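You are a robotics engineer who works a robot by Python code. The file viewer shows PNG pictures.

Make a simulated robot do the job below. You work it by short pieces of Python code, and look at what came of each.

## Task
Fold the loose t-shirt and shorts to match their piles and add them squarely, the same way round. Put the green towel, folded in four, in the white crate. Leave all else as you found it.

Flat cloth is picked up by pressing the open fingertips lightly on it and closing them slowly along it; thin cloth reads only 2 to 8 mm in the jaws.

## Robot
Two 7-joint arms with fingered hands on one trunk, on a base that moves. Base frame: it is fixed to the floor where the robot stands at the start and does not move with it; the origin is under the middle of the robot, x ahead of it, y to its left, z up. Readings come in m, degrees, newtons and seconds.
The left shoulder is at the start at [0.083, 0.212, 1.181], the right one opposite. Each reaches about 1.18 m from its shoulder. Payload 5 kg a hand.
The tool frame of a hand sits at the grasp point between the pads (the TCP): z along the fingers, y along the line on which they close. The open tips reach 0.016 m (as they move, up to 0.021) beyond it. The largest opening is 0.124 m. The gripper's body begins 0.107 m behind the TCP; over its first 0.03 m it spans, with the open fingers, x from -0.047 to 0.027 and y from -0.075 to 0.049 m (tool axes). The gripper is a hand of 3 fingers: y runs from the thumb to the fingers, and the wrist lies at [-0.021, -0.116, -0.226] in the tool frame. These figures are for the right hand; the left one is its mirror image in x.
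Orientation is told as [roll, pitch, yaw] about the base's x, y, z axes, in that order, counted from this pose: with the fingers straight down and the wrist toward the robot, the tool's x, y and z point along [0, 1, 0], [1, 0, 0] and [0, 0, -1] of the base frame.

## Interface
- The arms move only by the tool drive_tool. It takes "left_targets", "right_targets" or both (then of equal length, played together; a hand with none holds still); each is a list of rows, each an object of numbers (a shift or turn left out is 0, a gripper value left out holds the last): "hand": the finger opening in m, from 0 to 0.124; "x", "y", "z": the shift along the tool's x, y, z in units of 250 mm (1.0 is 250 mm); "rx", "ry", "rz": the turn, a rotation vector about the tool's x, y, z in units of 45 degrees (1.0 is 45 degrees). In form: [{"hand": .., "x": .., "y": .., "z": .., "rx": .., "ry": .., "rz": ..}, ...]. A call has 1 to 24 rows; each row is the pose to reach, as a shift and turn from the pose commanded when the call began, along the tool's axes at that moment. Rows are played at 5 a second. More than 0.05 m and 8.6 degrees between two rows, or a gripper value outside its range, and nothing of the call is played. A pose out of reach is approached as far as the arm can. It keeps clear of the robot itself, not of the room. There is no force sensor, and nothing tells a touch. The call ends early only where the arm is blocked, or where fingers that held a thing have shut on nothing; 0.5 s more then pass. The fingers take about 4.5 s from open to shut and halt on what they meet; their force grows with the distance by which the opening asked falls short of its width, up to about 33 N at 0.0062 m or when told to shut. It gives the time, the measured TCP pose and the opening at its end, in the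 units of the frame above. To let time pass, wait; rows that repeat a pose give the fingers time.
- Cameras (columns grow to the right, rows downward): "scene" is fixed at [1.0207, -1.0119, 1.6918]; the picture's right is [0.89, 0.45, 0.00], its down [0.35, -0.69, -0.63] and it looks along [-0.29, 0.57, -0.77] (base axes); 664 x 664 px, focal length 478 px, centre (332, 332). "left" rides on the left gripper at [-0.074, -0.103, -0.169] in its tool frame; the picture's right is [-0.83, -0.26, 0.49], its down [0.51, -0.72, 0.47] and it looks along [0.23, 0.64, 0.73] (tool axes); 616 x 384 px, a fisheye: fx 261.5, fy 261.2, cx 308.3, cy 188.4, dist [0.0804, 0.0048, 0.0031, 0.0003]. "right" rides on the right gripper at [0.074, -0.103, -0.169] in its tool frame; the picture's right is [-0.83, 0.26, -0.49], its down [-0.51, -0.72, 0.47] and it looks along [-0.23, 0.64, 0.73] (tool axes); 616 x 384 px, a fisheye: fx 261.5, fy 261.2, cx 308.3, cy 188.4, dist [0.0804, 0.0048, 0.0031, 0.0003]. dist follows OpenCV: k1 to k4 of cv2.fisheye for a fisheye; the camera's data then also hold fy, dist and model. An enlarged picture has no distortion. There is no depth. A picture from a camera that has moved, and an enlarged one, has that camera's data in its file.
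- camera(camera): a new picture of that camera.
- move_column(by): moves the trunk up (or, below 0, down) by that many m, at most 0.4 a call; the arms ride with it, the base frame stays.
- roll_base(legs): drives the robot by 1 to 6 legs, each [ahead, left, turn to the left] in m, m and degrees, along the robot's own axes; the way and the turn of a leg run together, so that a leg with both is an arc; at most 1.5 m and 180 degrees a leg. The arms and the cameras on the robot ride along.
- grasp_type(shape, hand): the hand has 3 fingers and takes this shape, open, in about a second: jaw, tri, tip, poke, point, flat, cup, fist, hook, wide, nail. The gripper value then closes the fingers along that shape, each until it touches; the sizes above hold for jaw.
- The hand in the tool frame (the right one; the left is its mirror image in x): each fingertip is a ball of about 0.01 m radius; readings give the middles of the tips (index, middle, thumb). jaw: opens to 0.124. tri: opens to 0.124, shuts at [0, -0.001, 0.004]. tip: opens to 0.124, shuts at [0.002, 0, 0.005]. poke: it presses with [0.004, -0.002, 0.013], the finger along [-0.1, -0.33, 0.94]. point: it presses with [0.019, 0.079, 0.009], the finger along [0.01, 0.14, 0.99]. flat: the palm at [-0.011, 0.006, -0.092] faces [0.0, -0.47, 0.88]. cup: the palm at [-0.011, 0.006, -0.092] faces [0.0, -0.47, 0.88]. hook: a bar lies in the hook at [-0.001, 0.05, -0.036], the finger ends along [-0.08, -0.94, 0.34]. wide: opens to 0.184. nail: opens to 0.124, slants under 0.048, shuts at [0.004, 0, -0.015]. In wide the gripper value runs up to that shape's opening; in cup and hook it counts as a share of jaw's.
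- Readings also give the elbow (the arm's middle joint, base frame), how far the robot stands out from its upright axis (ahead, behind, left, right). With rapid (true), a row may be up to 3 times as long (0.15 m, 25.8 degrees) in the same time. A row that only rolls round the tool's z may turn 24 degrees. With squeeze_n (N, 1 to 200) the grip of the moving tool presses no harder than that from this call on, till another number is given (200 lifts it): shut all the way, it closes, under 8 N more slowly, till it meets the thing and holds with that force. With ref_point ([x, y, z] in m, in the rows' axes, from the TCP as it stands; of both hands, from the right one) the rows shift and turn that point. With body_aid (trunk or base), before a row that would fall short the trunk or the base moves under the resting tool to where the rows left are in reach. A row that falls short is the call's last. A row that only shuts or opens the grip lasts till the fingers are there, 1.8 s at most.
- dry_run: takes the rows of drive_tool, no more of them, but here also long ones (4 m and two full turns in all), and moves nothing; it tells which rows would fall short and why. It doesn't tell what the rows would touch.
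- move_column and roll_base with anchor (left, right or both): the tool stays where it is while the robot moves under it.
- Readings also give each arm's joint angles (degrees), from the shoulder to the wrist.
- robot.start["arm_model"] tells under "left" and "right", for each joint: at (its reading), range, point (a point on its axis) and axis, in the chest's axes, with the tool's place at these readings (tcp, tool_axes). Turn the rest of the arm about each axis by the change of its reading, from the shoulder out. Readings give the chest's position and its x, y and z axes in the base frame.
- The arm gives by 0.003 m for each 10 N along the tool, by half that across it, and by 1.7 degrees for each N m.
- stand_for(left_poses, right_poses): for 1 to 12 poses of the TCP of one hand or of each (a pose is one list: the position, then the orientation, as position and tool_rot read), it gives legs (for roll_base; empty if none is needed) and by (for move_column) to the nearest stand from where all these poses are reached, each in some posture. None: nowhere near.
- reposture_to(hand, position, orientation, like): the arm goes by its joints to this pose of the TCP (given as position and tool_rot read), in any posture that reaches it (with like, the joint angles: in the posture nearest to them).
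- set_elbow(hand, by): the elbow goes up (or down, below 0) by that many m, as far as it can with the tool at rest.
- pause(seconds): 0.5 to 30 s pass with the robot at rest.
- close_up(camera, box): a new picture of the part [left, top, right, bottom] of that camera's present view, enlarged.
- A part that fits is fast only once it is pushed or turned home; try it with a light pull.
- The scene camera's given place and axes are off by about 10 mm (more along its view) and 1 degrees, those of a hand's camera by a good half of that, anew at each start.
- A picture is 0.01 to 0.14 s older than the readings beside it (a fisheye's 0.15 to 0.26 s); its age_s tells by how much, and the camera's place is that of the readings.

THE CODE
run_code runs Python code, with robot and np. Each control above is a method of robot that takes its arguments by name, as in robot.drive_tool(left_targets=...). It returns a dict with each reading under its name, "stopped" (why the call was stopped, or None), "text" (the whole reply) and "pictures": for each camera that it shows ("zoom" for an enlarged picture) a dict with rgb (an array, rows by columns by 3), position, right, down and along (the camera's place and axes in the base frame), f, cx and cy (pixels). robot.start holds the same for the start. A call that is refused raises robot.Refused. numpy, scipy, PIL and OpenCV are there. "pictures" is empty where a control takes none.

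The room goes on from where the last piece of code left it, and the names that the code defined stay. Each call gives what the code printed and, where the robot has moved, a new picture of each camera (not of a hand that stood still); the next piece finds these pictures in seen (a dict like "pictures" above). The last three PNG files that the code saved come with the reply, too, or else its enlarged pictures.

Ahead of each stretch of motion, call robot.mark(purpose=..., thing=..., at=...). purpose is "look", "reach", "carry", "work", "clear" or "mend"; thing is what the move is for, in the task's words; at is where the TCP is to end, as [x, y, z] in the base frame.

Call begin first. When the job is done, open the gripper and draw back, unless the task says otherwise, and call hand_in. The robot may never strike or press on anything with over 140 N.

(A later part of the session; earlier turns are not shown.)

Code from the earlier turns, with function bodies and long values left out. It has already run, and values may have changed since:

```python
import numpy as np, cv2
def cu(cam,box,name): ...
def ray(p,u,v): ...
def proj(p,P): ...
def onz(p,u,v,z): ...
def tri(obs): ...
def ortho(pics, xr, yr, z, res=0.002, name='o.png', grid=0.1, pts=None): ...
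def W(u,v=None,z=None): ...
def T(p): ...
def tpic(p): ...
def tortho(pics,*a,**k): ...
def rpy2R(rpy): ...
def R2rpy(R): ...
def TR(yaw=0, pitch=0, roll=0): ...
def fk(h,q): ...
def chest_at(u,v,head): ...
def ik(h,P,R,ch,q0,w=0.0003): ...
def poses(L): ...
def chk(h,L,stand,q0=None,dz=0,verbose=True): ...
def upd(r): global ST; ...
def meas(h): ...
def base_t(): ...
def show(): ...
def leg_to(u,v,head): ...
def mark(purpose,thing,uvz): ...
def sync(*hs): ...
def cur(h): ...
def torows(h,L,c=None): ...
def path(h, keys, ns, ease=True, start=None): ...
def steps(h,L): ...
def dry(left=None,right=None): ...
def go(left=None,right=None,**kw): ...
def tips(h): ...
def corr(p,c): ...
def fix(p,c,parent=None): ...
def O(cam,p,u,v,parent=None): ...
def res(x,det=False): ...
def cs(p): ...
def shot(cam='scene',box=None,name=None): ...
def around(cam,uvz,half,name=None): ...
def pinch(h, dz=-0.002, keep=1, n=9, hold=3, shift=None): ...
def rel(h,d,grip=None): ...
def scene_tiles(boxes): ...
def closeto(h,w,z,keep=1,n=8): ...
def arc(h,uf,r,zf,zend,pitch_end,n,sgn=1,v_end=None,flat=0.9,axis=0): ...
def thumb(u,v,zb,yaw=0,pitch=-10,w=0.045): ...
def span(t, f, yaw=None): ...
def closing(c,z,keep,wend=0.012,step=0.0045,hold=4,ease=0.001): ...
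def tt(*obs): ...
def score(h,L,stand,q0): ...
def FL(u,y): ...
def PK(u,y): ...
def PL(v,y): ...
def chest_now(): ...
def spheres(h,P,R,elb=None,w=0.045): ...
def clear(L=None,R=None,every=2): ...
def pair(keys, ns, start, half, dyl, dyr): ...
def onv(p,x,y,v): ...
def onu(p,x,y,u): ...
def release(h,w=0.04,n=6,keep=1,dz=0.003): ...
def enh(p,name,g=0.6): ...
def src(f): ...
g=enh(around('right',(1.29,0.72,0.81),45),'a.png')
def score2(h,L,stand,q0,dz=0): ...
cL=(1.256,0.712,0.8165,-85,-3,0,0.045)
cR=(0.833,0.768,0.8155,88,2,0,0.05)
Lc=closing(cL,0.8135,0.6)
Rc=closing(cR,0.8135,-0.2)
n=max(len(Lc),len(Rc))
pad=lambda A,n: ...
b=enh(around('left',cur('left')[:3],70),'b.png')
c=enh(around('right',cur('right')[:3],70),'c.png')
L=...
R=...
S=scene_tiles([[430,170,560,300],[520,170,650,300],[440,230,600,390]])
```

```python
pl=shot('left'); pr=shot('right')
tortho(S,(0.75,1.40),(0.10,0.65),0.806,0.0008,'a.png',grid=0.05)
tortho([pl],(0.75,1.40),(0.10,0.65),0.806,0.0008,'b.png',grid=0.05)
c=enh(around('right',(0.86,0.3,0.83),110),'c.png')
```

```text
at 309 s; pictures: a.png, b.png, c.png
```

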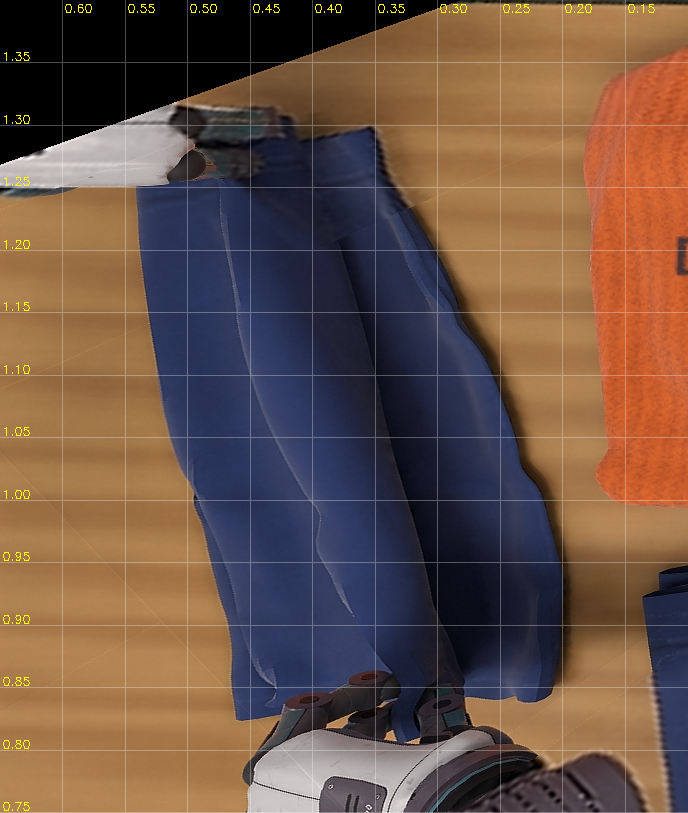

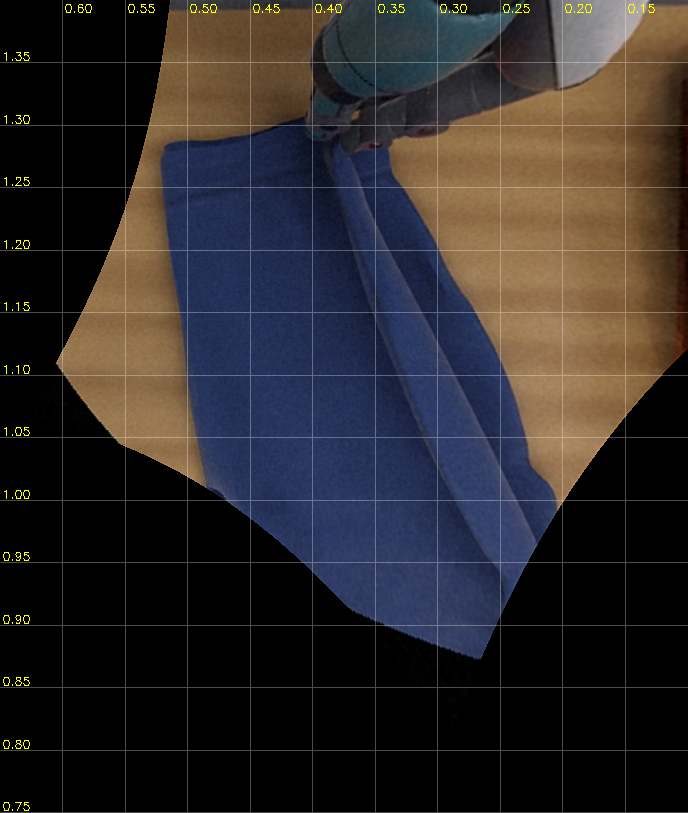

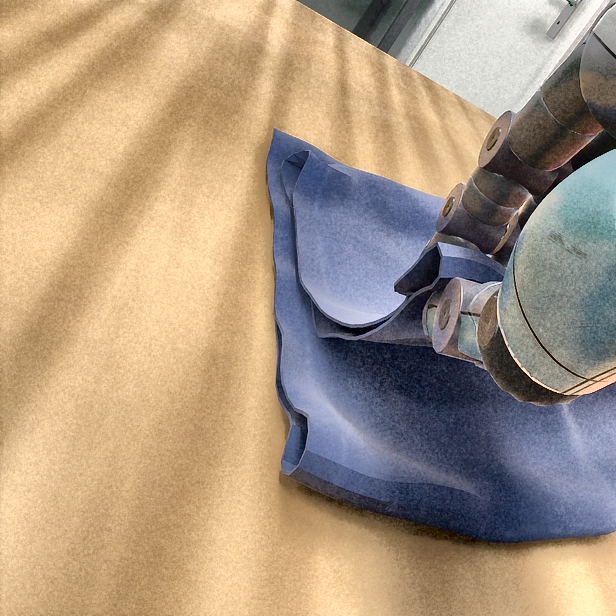

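```python
L=path('left',[(1.272,0.372,0.829,-85,24,0,0)],[5]); R=path('right',[(0.866,0.222,0.833,76,-36,0,0)],[5])
clear(L,R); go(L,R)
mark('clear','shorts',(1.15,0.42,0.9))
Lr=release('left',w=0.04,n=5,keep=0.6,dz=0.005); Rr=release('right',w=0.04,n=5,keep=0.7,dz=0.003)
L2=path('left',[(1.274,0.345,0.88,-85,14,0,0.045),(1.17,0.43,0.91,-75,8,0,0.045)],[4,6],start=Lr[-1])
R2=path('right',[(0.862,0.19,0.86,76,-30,0,0.045),(0.93,0.38,0.92,65,-12,0,0.045)],[3,7],start=Rr[-1])
L=np.r_[Lr,L2]; R=np.r_[Rr,R2]; clear(L,R); print(steps('left',L),steps('right',R))
print(Rr[-1],Lr[-1])
```

```text
gap (np.float64(0.329), 2, 11, 2) max u (np.float64(1.358), 'left', 0, 7) lowest body (np.float64(0.829), 'right', 4, 4)
left meas-cmd [0.0003 0.0005 0.0004] w 0.0 tips [[-0.0074, 0.0058, 0.0061], [0.0156, 0.005, 0.0053], [0.0009, -0.0113, 0.0057]]
right meas-cmd [ 0.0003 -0.0003  0.0001] w 0.0032 tips [[0.008, 0.0113, 0.0033], [-0.0147, 0.0096, 0.0043], [0.0003, -0.007, 0.0021]]
gap (np.float64(0.131), 14, 8, 3) max u (np.float64(1.352), 'left', 4, 7) lowest body (np.float64(0.834), 'right', 0, 4)
(np.float64(0.03292514745754073), np.float64(3.3455882352941195)) (np.float64(0.04435809126728311), np.float64(4.043628465022445))
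[  0.8681   0.2302   0.8422  76.     -36.       0.       0.04  ] [  1.2727   0.3638   0.8303 -85.      24.       0.       0.04  ]
at 310 s; pictures: scene, right, left
```

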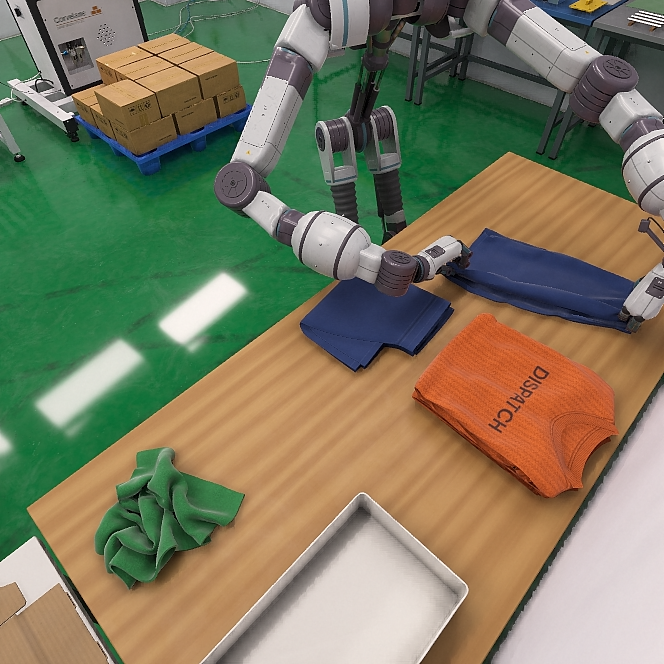

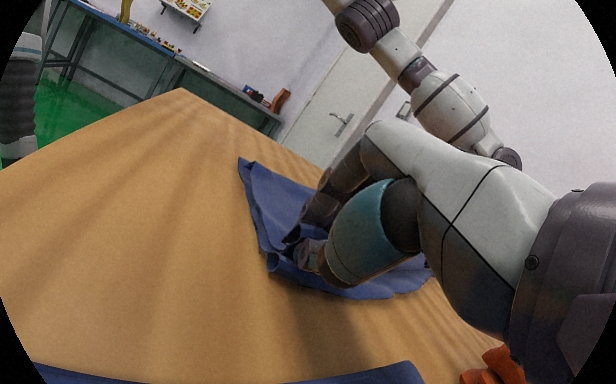

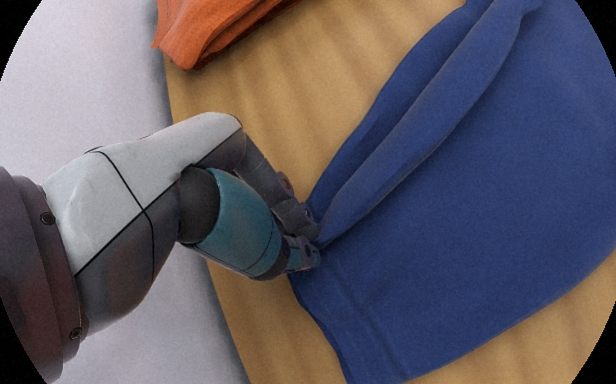

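```python
L2=path('left',[(1.274,0.345,0.88,-85,14,0,0.045),(1.19,0.43,0.90,-72,8,0,0.045)],[4,7],start=Lr[-1])
R2=path('right',[(0.862,0.19,0.865,76,-30,0,0.045),(0.95,0.40,0.91,65,-12,0,0.045)],[3,8],start=Rr[-1])
L=np.r_[Lr,L2]; R=np.r_[Rr,R2]; clear(L,R); go(L,R)
pl=shot('left'); pr=shot('right'); S=scene_tiles([[430,170,560,300],[520,170,650,300],[440,230,600,390]])
tortho(S,(0.75,1.40),(0.10,0.65),0.808,0.0008,'a.png',grid=0.05)
tortho([pl],(0.75,1.40),(0.10,0.65),0.808,0.0008,'b.png',grid=0.05)
f=enh(around('scene',(1.05,0.33,0.81),110),'c.png')
```

```text
gap (np.float64(0.118), 15, 8, 3) max u (np.float64(1.352), 'left', 4, 7) lowest body (np.float64(0.834), 'right', 0, 4)
left meas-cmd [-0.0001 -0.0003 -0.0002] w 0.0445 tips [[-0.0096, 0.0317, 0.0049], [0.0162, 0.0322, 0.0046], [-0.0005, -0.0331, 0.0025]]
right meas-cmd [ 0.     -0.0003 -0.0006] w 0.0424 tips [[0.0086, 0.0318, 0.0057], [-0.0157, 0.0321, 0.0045], [-0.0009, -0.0328, 0.0043]]
at 314 s; pictures: scene, right, left, a.png, b.png, c.png
```

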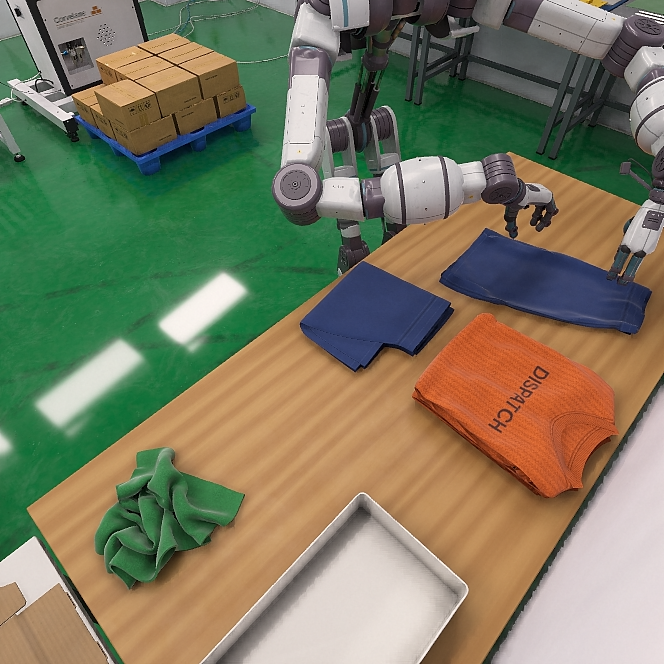

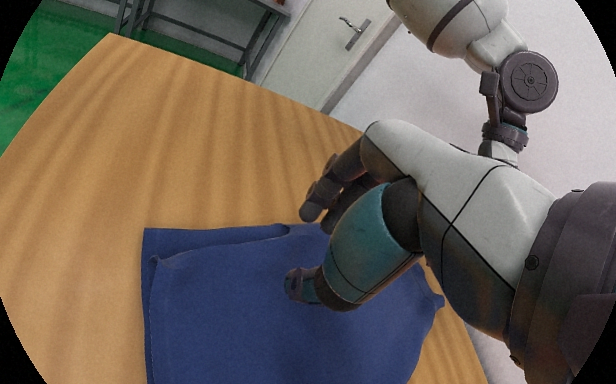

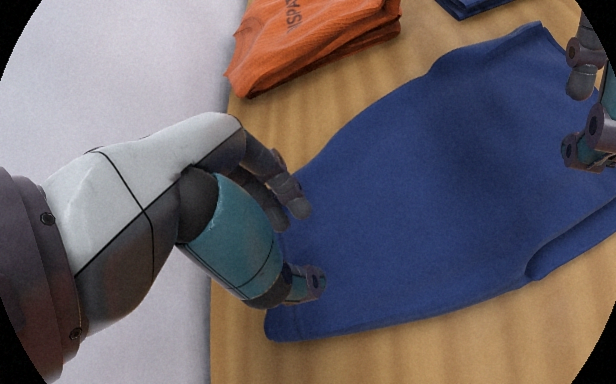

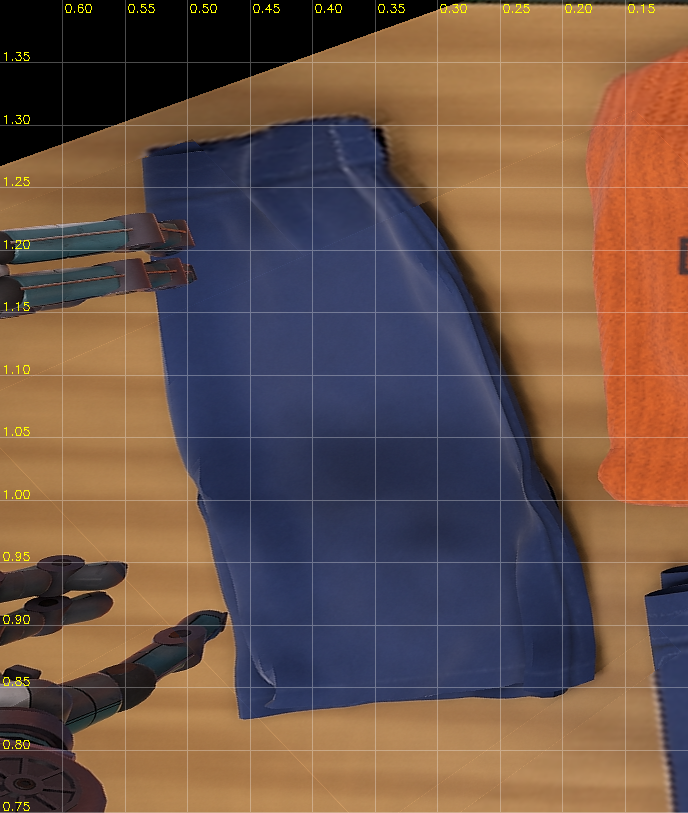

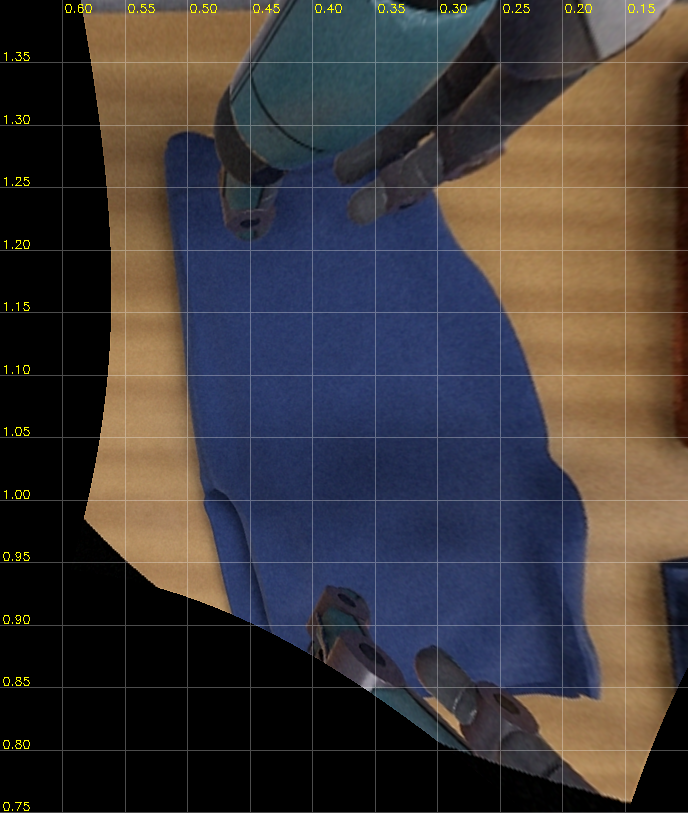

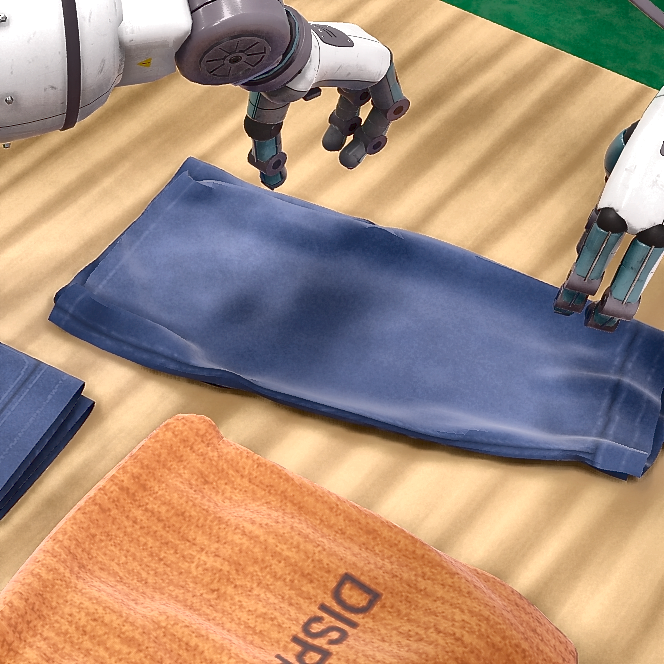

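```python
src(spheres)
def two(c,half,psi,dy,pitch,ro,w):
    o=np.array([-np.sin(np.radians(psi)),np.cos(np.radians(psi)),0])*half; c=np.array(c)
    return (*(c+o),psi-dy,pitch,-ro,0*w+w),(*(c-o),psi+dy,pitch,ro,w)
for half,dy,ro in [(0.095,10,0),(0.095,15,0),(0.095,10,6),(0.095,10,-6),(0.10,12,0),(0.10,12,5),(0.10,18,0)]:
    for pit in (0,-40):
        l,r_=two((1.04,0.365,0.83),half,8,dy,pit,ro,0.075); print(half,dy,ro,pit,end=' '); clear(np.array([l]),np.array([r_]))
P_=scene_tiles([[290,250,470,430]])
tortho(P_,(0.62,1.05),(-0.28,0.2),0.826,0.0006,'a.png',grid=0.05)
enh(shot('scene',[295,250,460,415]),'b.png');
```

```text
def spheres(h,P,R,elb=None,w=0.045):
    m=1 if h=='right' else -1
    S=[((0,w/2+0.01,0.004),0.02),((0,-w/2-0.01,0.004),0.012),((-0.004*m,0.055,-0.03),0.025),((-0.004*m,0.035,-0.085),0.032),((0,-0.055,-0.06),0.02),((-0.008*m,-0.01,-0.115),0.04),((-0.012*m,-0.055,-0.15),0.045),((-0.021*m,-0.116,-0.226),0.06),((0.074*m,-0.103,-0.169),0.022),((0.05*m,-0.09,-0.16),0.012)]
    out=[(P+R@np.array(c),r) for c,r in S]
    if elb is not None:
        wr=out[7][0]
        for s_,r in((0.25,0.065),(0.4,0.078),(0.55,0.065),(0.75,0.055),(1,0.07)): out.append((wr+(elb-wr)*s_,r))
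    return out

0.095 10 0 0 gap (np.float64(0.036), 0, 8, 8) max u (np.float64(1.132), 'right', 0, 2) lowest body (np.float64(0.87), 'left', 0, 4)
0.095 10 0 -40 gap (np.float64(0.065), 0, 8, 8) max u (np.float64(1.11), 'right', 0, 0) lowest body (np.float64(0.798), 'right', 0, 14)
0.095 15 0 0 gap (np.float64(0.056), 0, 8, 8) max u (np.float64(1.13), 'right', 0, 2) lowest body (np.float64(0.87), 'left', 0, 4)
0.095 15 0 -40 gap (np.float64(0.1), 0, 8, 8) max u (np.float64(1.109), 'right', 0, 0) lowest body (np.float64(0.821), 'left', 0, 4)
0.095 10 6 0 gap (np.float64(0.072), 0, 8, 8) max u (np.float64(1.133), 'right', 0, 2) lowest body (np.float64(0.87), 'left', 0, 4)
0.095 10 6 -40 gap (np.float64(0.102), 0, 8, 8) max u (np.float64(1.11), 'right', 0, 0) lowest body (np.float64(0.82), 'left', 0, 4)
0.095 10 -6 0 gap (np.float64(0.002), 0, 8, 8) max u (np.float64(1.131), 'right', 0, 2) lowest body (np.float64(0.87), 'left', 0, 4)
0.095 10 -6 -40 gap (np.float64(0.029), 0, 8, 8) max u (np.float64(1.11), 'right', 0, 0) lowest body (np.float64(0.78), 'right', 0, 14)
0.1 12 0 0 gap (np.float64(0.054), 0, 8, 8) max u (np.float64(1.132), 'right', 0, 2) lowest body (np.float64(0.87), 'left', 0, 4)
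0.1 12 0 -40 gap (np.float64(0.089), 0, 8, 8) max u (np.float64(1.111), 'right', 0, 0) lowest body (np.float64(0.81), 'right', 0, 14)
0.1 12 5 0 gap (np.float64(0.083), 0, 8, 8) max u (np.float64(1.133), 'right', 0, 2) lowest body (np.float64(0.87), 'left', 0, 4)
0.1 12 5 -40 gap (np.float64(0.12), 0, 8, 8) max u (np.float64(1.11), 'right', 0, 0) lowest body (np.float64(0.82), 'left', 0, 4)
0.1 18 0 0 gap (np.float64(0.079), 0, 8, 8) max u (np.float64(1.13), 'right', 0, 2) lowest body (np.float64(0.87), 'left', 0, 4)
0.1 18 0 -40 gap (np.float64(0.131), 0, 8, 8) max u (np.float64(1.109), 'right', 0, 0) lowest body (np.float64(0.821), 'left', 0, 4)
at 314 s; pictures: a.png, b.png
```

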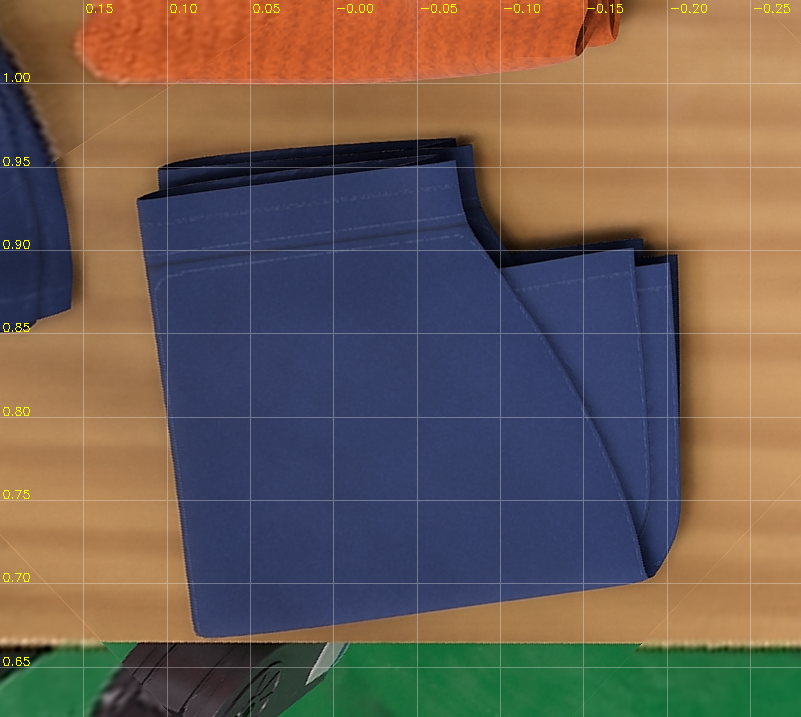

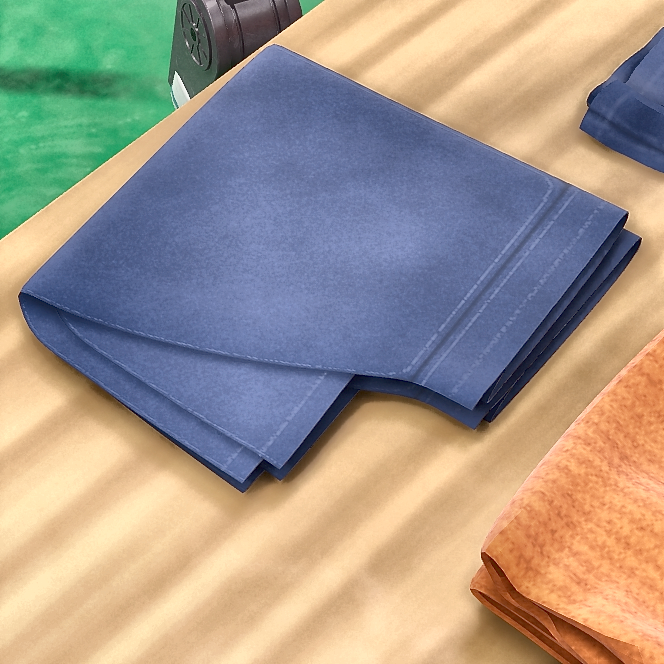

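```python
cL,cR=two((1.037,0.361,0.8175),0.093,8,11,0,3,0.072)
up=lambda c,z: tuple(c[:2])+(z,)+tuple(c[3:])
L=path('left',[(1.12,0.48,0.90,-45,4,0,0.058),up(cL,0.86),cL],[6,8,5])
R=path('right',[(0.99,0.30,0.90,42,-6,1,0.058),up(cR,0.86),cR],[6,8,5])
print(cL,cR,steps('left',L),steps('right',R)); clear(L,R); dry(L,R)
```

```text
(np.float64(1.024056901610714), np.float64(0.453094930392966), np.float64(0.8175), -3, 0, -3, 0.072) (np.float64(1.049943098389286), np.float64(0.268905069607034), np.float64(0.8175), 19, 0, 3, 0.072) (np.float64(0.019396932146375532), np.float64(7.021221728173556)) (np.float64(0.024820886064511886), np.float64(5.219411903165545))
gap (np.float64(0.054), 14, 8, 8) max u (np.float64(1.238), 'left', 0, 7) lowest body (np.float64(0.857), 'left', 18, 4)
every row is in reach
left fingertips at the last pose, as now bent (base frame): [[1.138, 0.118, 0.813], [1.147, 0.141, 0.812], [1.08, 0.149, 0.815]]
right fingertips at the last pose, as now bent (base frame): [[1.114, -0.036, 0.813], [1.115, -0.06, 0.812], [1.05, -0.048, 0.813]]
at 314 s; pictures: scene
```

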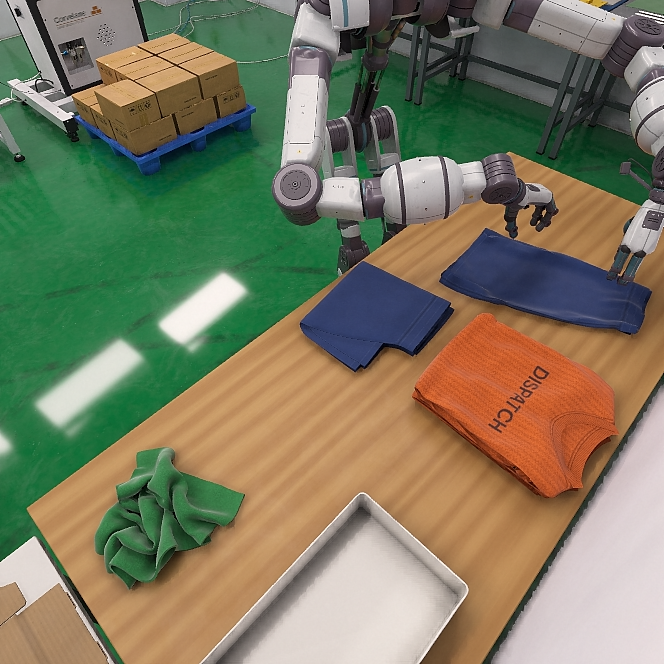

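```python
cL,cR=two((1.037,0.361,0.8168),0.093,8,11,-1,3,0.072)
mark('reach','shorts',(1.037,0.361,0.817))
L=path('left',[(1.12,0.48,0.90,-45,4,0,0.058),up(cL,0.86),cL],[6,8,5])
R=path('right',[(0.99,0.30,0.90,42,-6,1,0.058),up(cR,0.86),cR],[6,8,5])
go(L,R)
Lc=closing(cL,0.8165,0,wend=0.02,step=0.005); Rc=closing(cR,0.8165,0,wend=0.02,step=0.005)
go(Lc,Rc,squeeze_n=14)
f=enh(around('scene',(1.04,0.33,0.82),100),'a.png')
b=enh(around('left',cur('left')[:3],110),'b.png')
c=enh(around('right',cur('right')[:3],110),'c.png')
```

```text
left meas-cmd [ 0.0005 -0.0001  0.001 ] w 0.0701 tips [[-0.0093, 0.0443, 0.0048], [0.0168, 0.045, 0.0057], [0.0002, -0.0458, 0.0024]]
right meas-cmd [0.0003 0.0001 0.0002] w 0.0712 tips [[0.0091, 0.0447, 0.0045], [-0.0162, 0.0443, 0.0055], [0.0003, -0.0476, 0.0041]]
left meas-cmd [ 0.0008 -0.0005  0.0006] w 0.0115 tips [[-0.0084, 0.0122, 0.0043], [0.0161, 0.0127, 0.0028], [-0.0011, -0.0093, 0.0009]]
right meas-cmd [ 0.0001  0.0003 -0.0001] w 0.0065 tips [[0.0072, 0.0121, 0.0039], [-0.0163, 0.0118, 0.0039], [0.0013, -0.0065, 0.0023]]
at 323 s; pictures: scene, right, left, a.png, b.png, c.png
```

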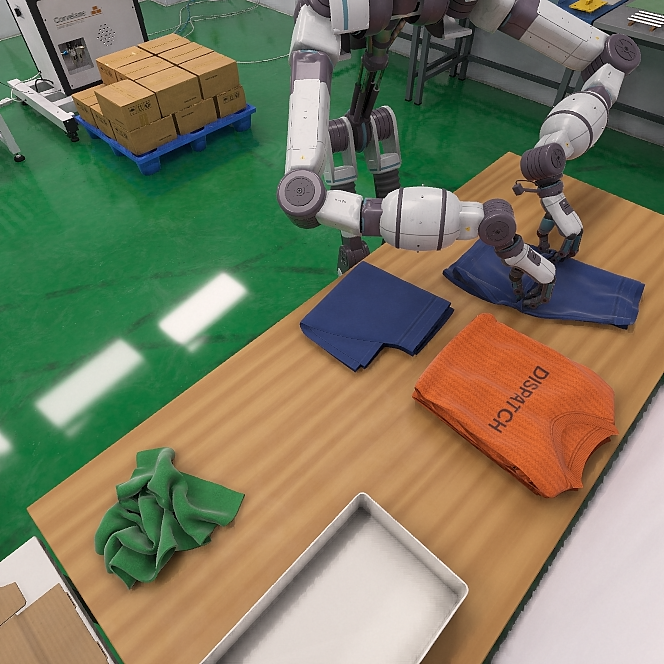

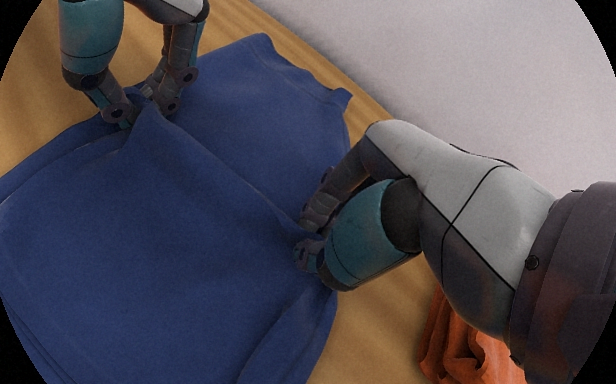

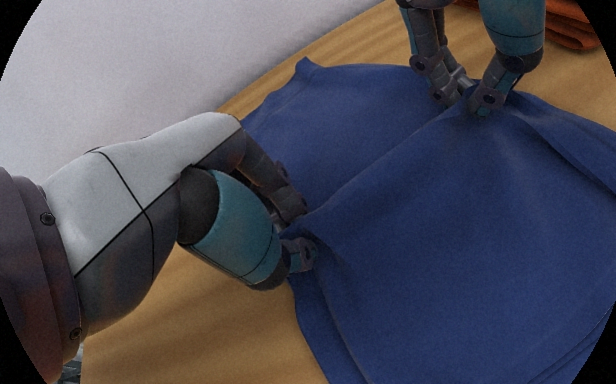

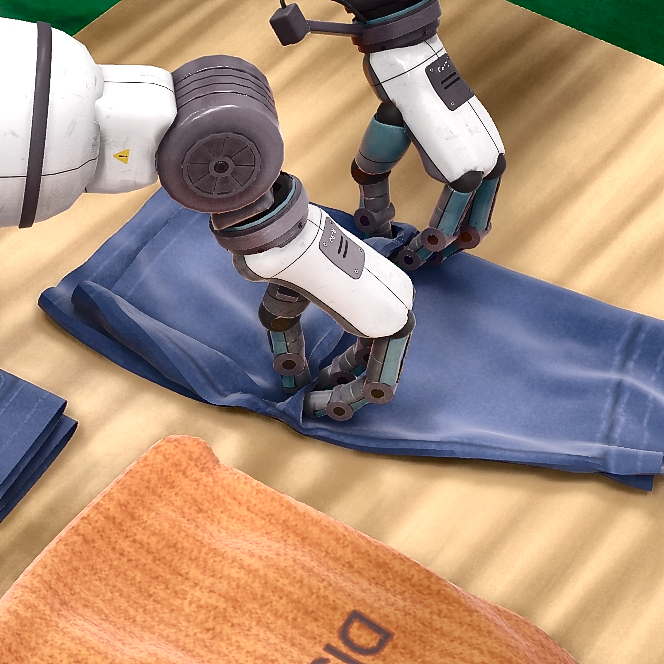

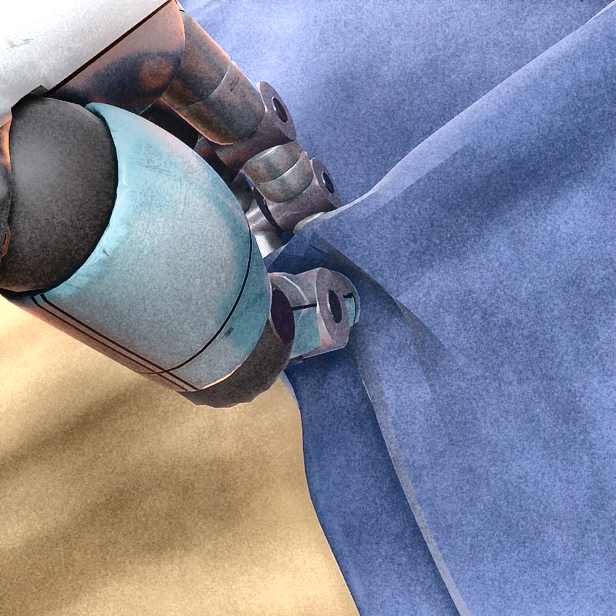

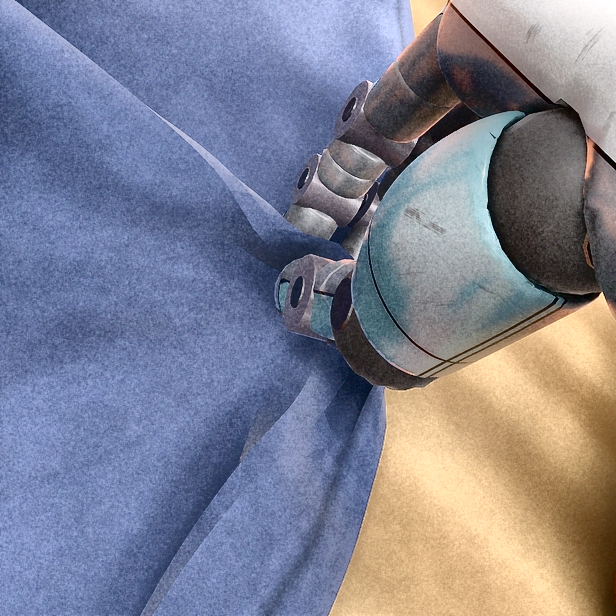

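```python
f=enh(around('scene',(1.05,0.25,0.815),35),'a.png')
b=enh(around('left',(1.05,0.27,0.82),45),'b.png')
c=enh(around('right',(1.02,0.46,0.82),55),'c.png')
```

```text
at 323 s; pictures: a.png, b.png, c.png
```

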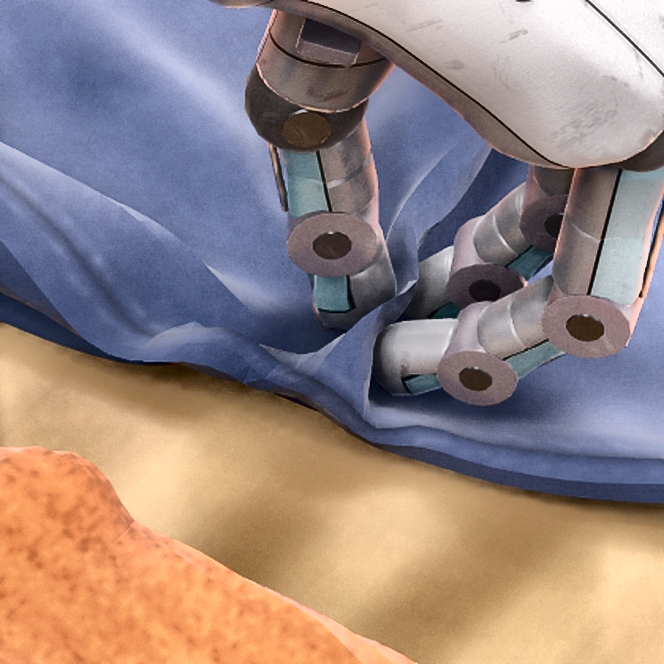

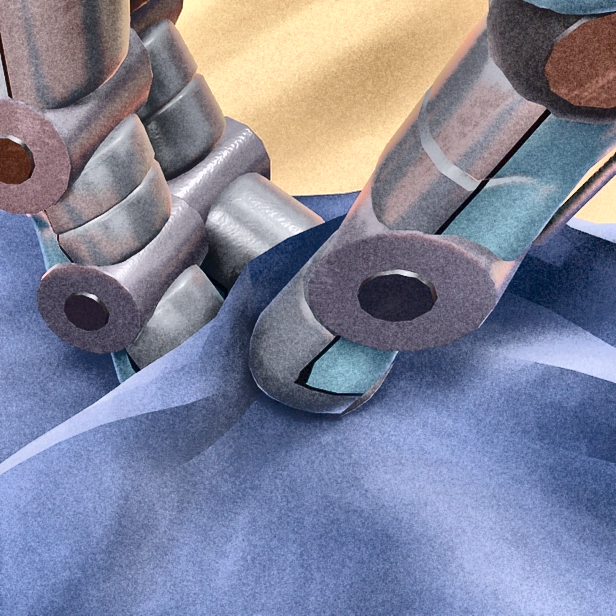

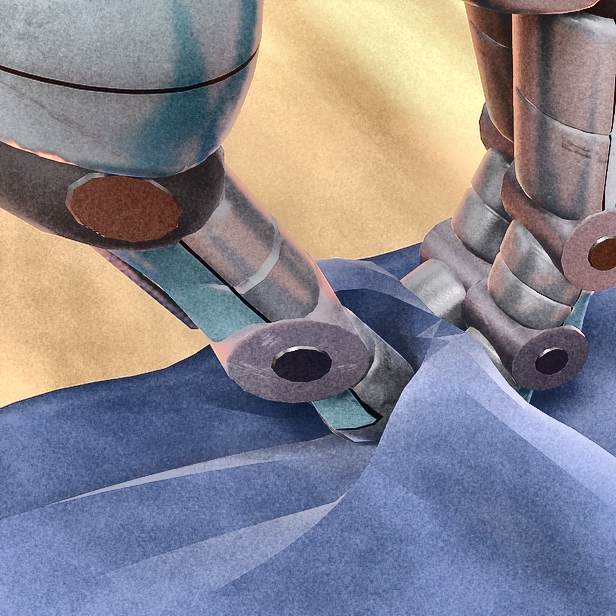

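```python
mark('work','shorts',(1.037,0.361,0.857))
L=path('left',[rel('left',(0,0,0.04))],[4]); R=path('right',[rel('right',(0,0,0.04))],[4]); go(L,R)
f=enh(around('scene',(1.05,0.25,0.825),45),'a.png')
S=scene_tiles([[430,170,560,300],[520,170,650,300],[440,230,600,390]])
tortho(S,(0.75,1.40),(0.10,0.65),0.808,0.0008,'b.png',grid=0.05)
c=enh(around('right',(1.02,0.46,0.84),65),'c.png')
```

```text
left meas-cmd [-0.      0.     -0.0002] w 0.0109 tips [[-0.0084, 0.0122, 0.0043], [0.0162, 0.0119, 0.0029], [-0.0011, -0.0093, 0.0009]]
right meas-cmd [-0.0004 -0.0004  0.    ] w 0.0044 tips [[0.008, 0.0108, 0.0054], [-0.015, 0.0096, 0.0037], [0.0001, -0.0067, 0.0021]]
at 325 s; pictures: scene, right, left, a.png, b.png, c.png
```

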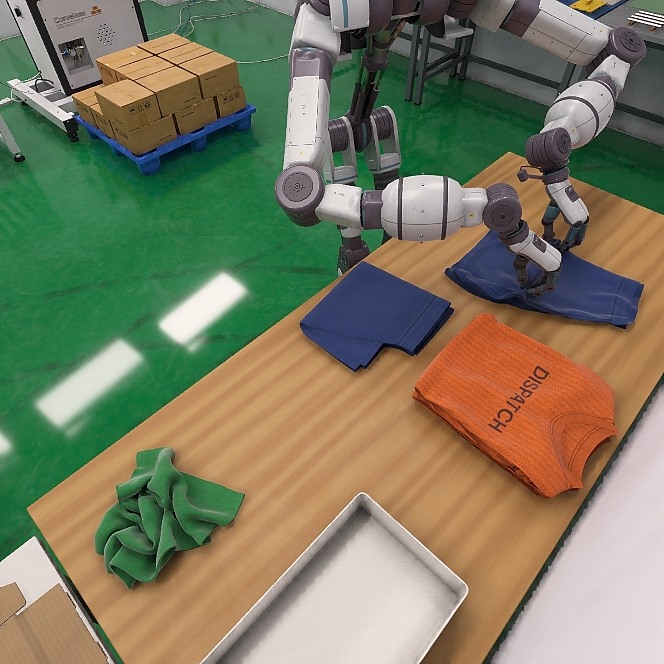

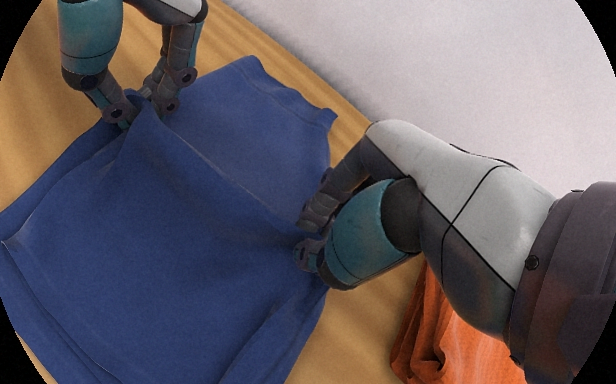

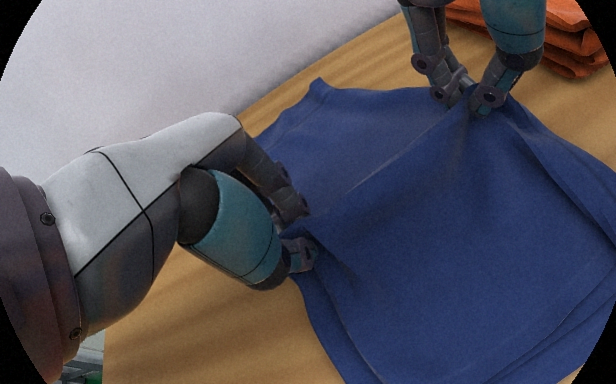

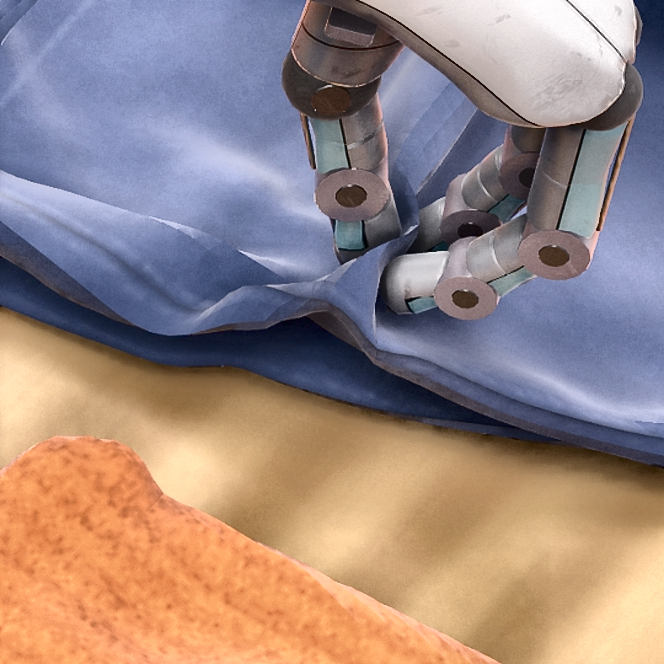

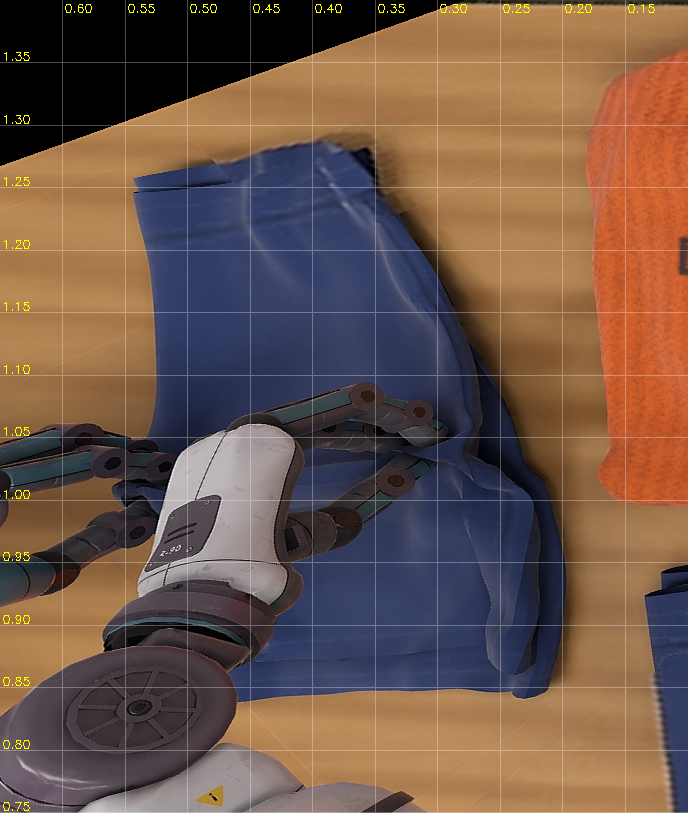

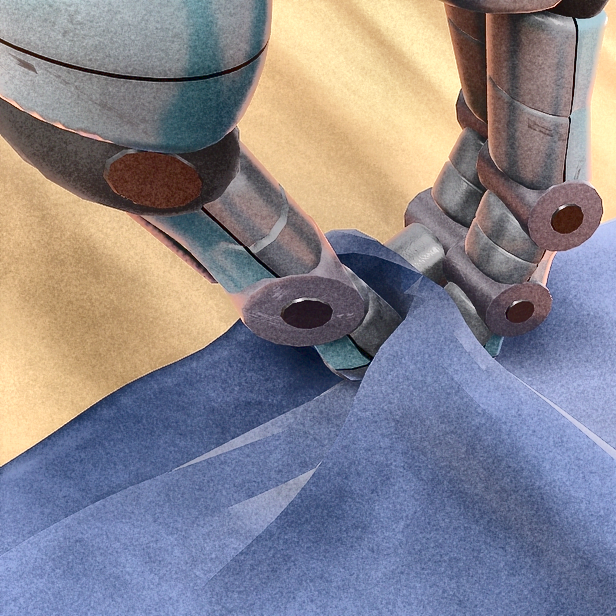

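```python
mark('mend','shorts',cR[:3])
c0=cur('right')
R1=path('right',[up(c0,0.818)],[4]); L1=path('left',[up(cur('left'),0.826)],[4])
go(L1,R1)
cR2=(1.049,0.270,0.812,17,-3,2,0.074)
ro=[]
for i in range(1,9):
    q=np.array(cR2); q[2]=0.8175; q[3]=19-2*i/8; q[4]=-1-1*i/8; q[5]=3-i/8; q[6]=0.014+0.06*i/8; ro.append(q)
R2=np.r_[ro,[ro[-1]],path('right',[cR2],[2],start=ro[-1])]
go(None,R2,squeeze_n=18)
f=enh(around('scene',(1.05,0.25,0.815),55),'a.png')
b=enh(around('left',(1.05,0.27,0.82),100),'b.png')
```

```text
left meas-cmd [ 0.0003 -0.0002  0.0004] w 0.0109 tips [[-0.0084, 0.0122, 0.0043], [0.0162, 0.0119, 0.0029], [-0.0011, -0.0093, 0.0009]]
right meas-cmd [ 0.0003  0.0003 -0.0001] w 0.0044 tips [[0.008, 0.0108, 0.0054], [-0.015, 0.0096, 0.0037], [0.0001, -0.0067, 0.0021]]
right meas-cmd [0.0005 0.0006 0.0043] w 0.0764 tips [[0.0091, 0.0428, 0.0053], [-0.0158, 0.0441, 0.005], [0.0014, -0.0526, 0.0034]]
at 329 s; pictures: scene, right, left, a.png, b.png
```

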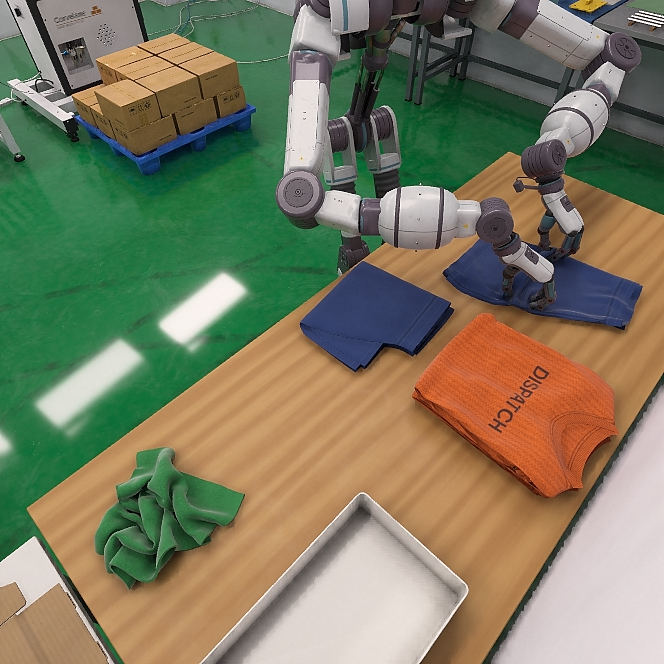

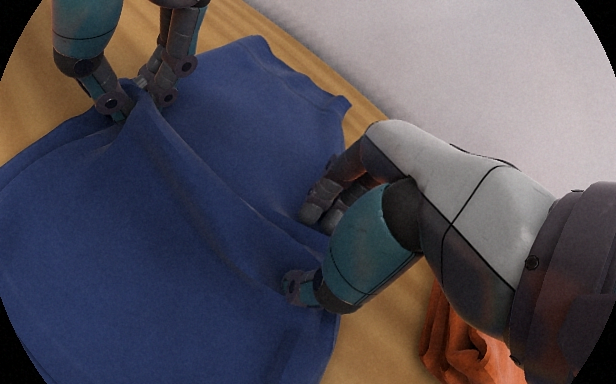

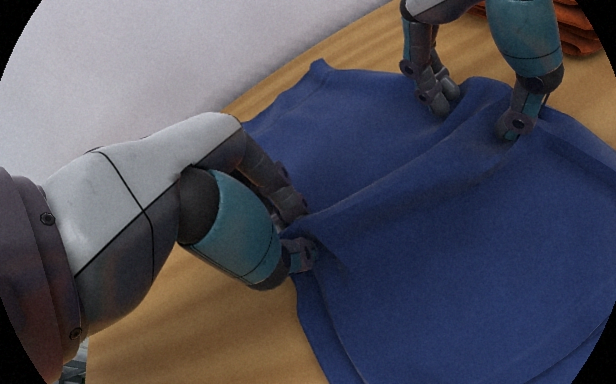

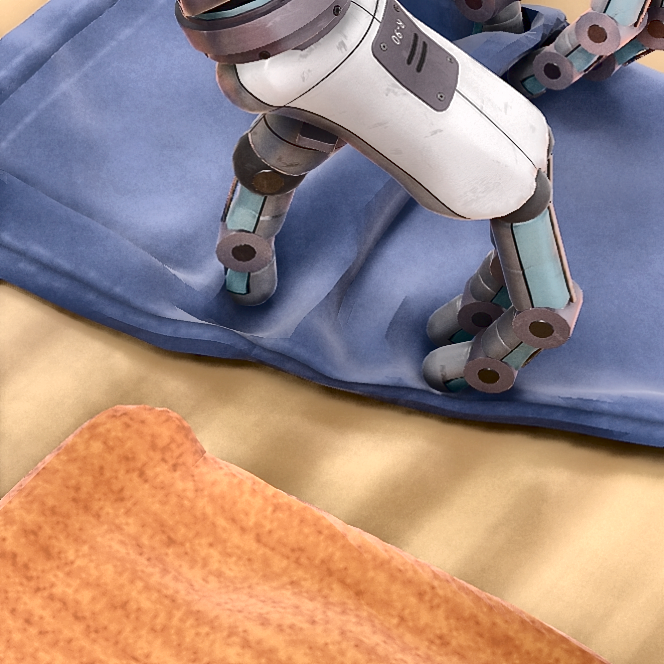

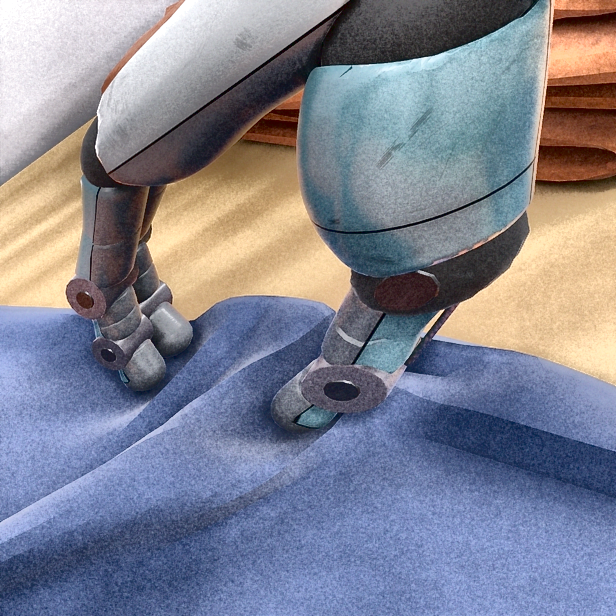

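```python
Rc=closing(cR2,0.8115,0,wend=0.02,step=0.0045,hold=5)
Rc[:,4]=np.interp(Rc[:,6],[0.02,0.074],[-5,-2.5])
go(None,Rc)
f=enh(around('scene',(1.05,0.25,0.815),45),'a.png')
L=path('left',[up(cur('left'),0.855)],[4]); R=path('right',[up(cur('right'),0.852)],[4]); go(L,R)
f=enh(around('scene',(1.05,0.25,0.83),45),'b.png')
```

```text
right meas-cmd [ 0.0003 -0.0002  0.003 ] w 0.0141 tips [[0.0088, 0.0128, 0.0041], [-0.015, 0.0149, 0.0039], [0.0016, -0.0113, 0.0018]]
left meas-cmd [ 0.0001  0.0002 -0.0001] w 0.0109 tips [[-0.0084, 0.0122, 0.0043], [0.0162, 0.0119, 0.0029], [-0.0011, -0.0093, 0.0009]]
right meas-cmd [-0.0004 -0.0003 -0.0004] w 0.0124 tips [[0.0088, 0.0128, 0.0041], [-0.0159, 0.0142, 0.0042], [0.0016, -0.0113, 0.0018]]
at 335 s; pictures: scene, right, left, a.png, b.png
```

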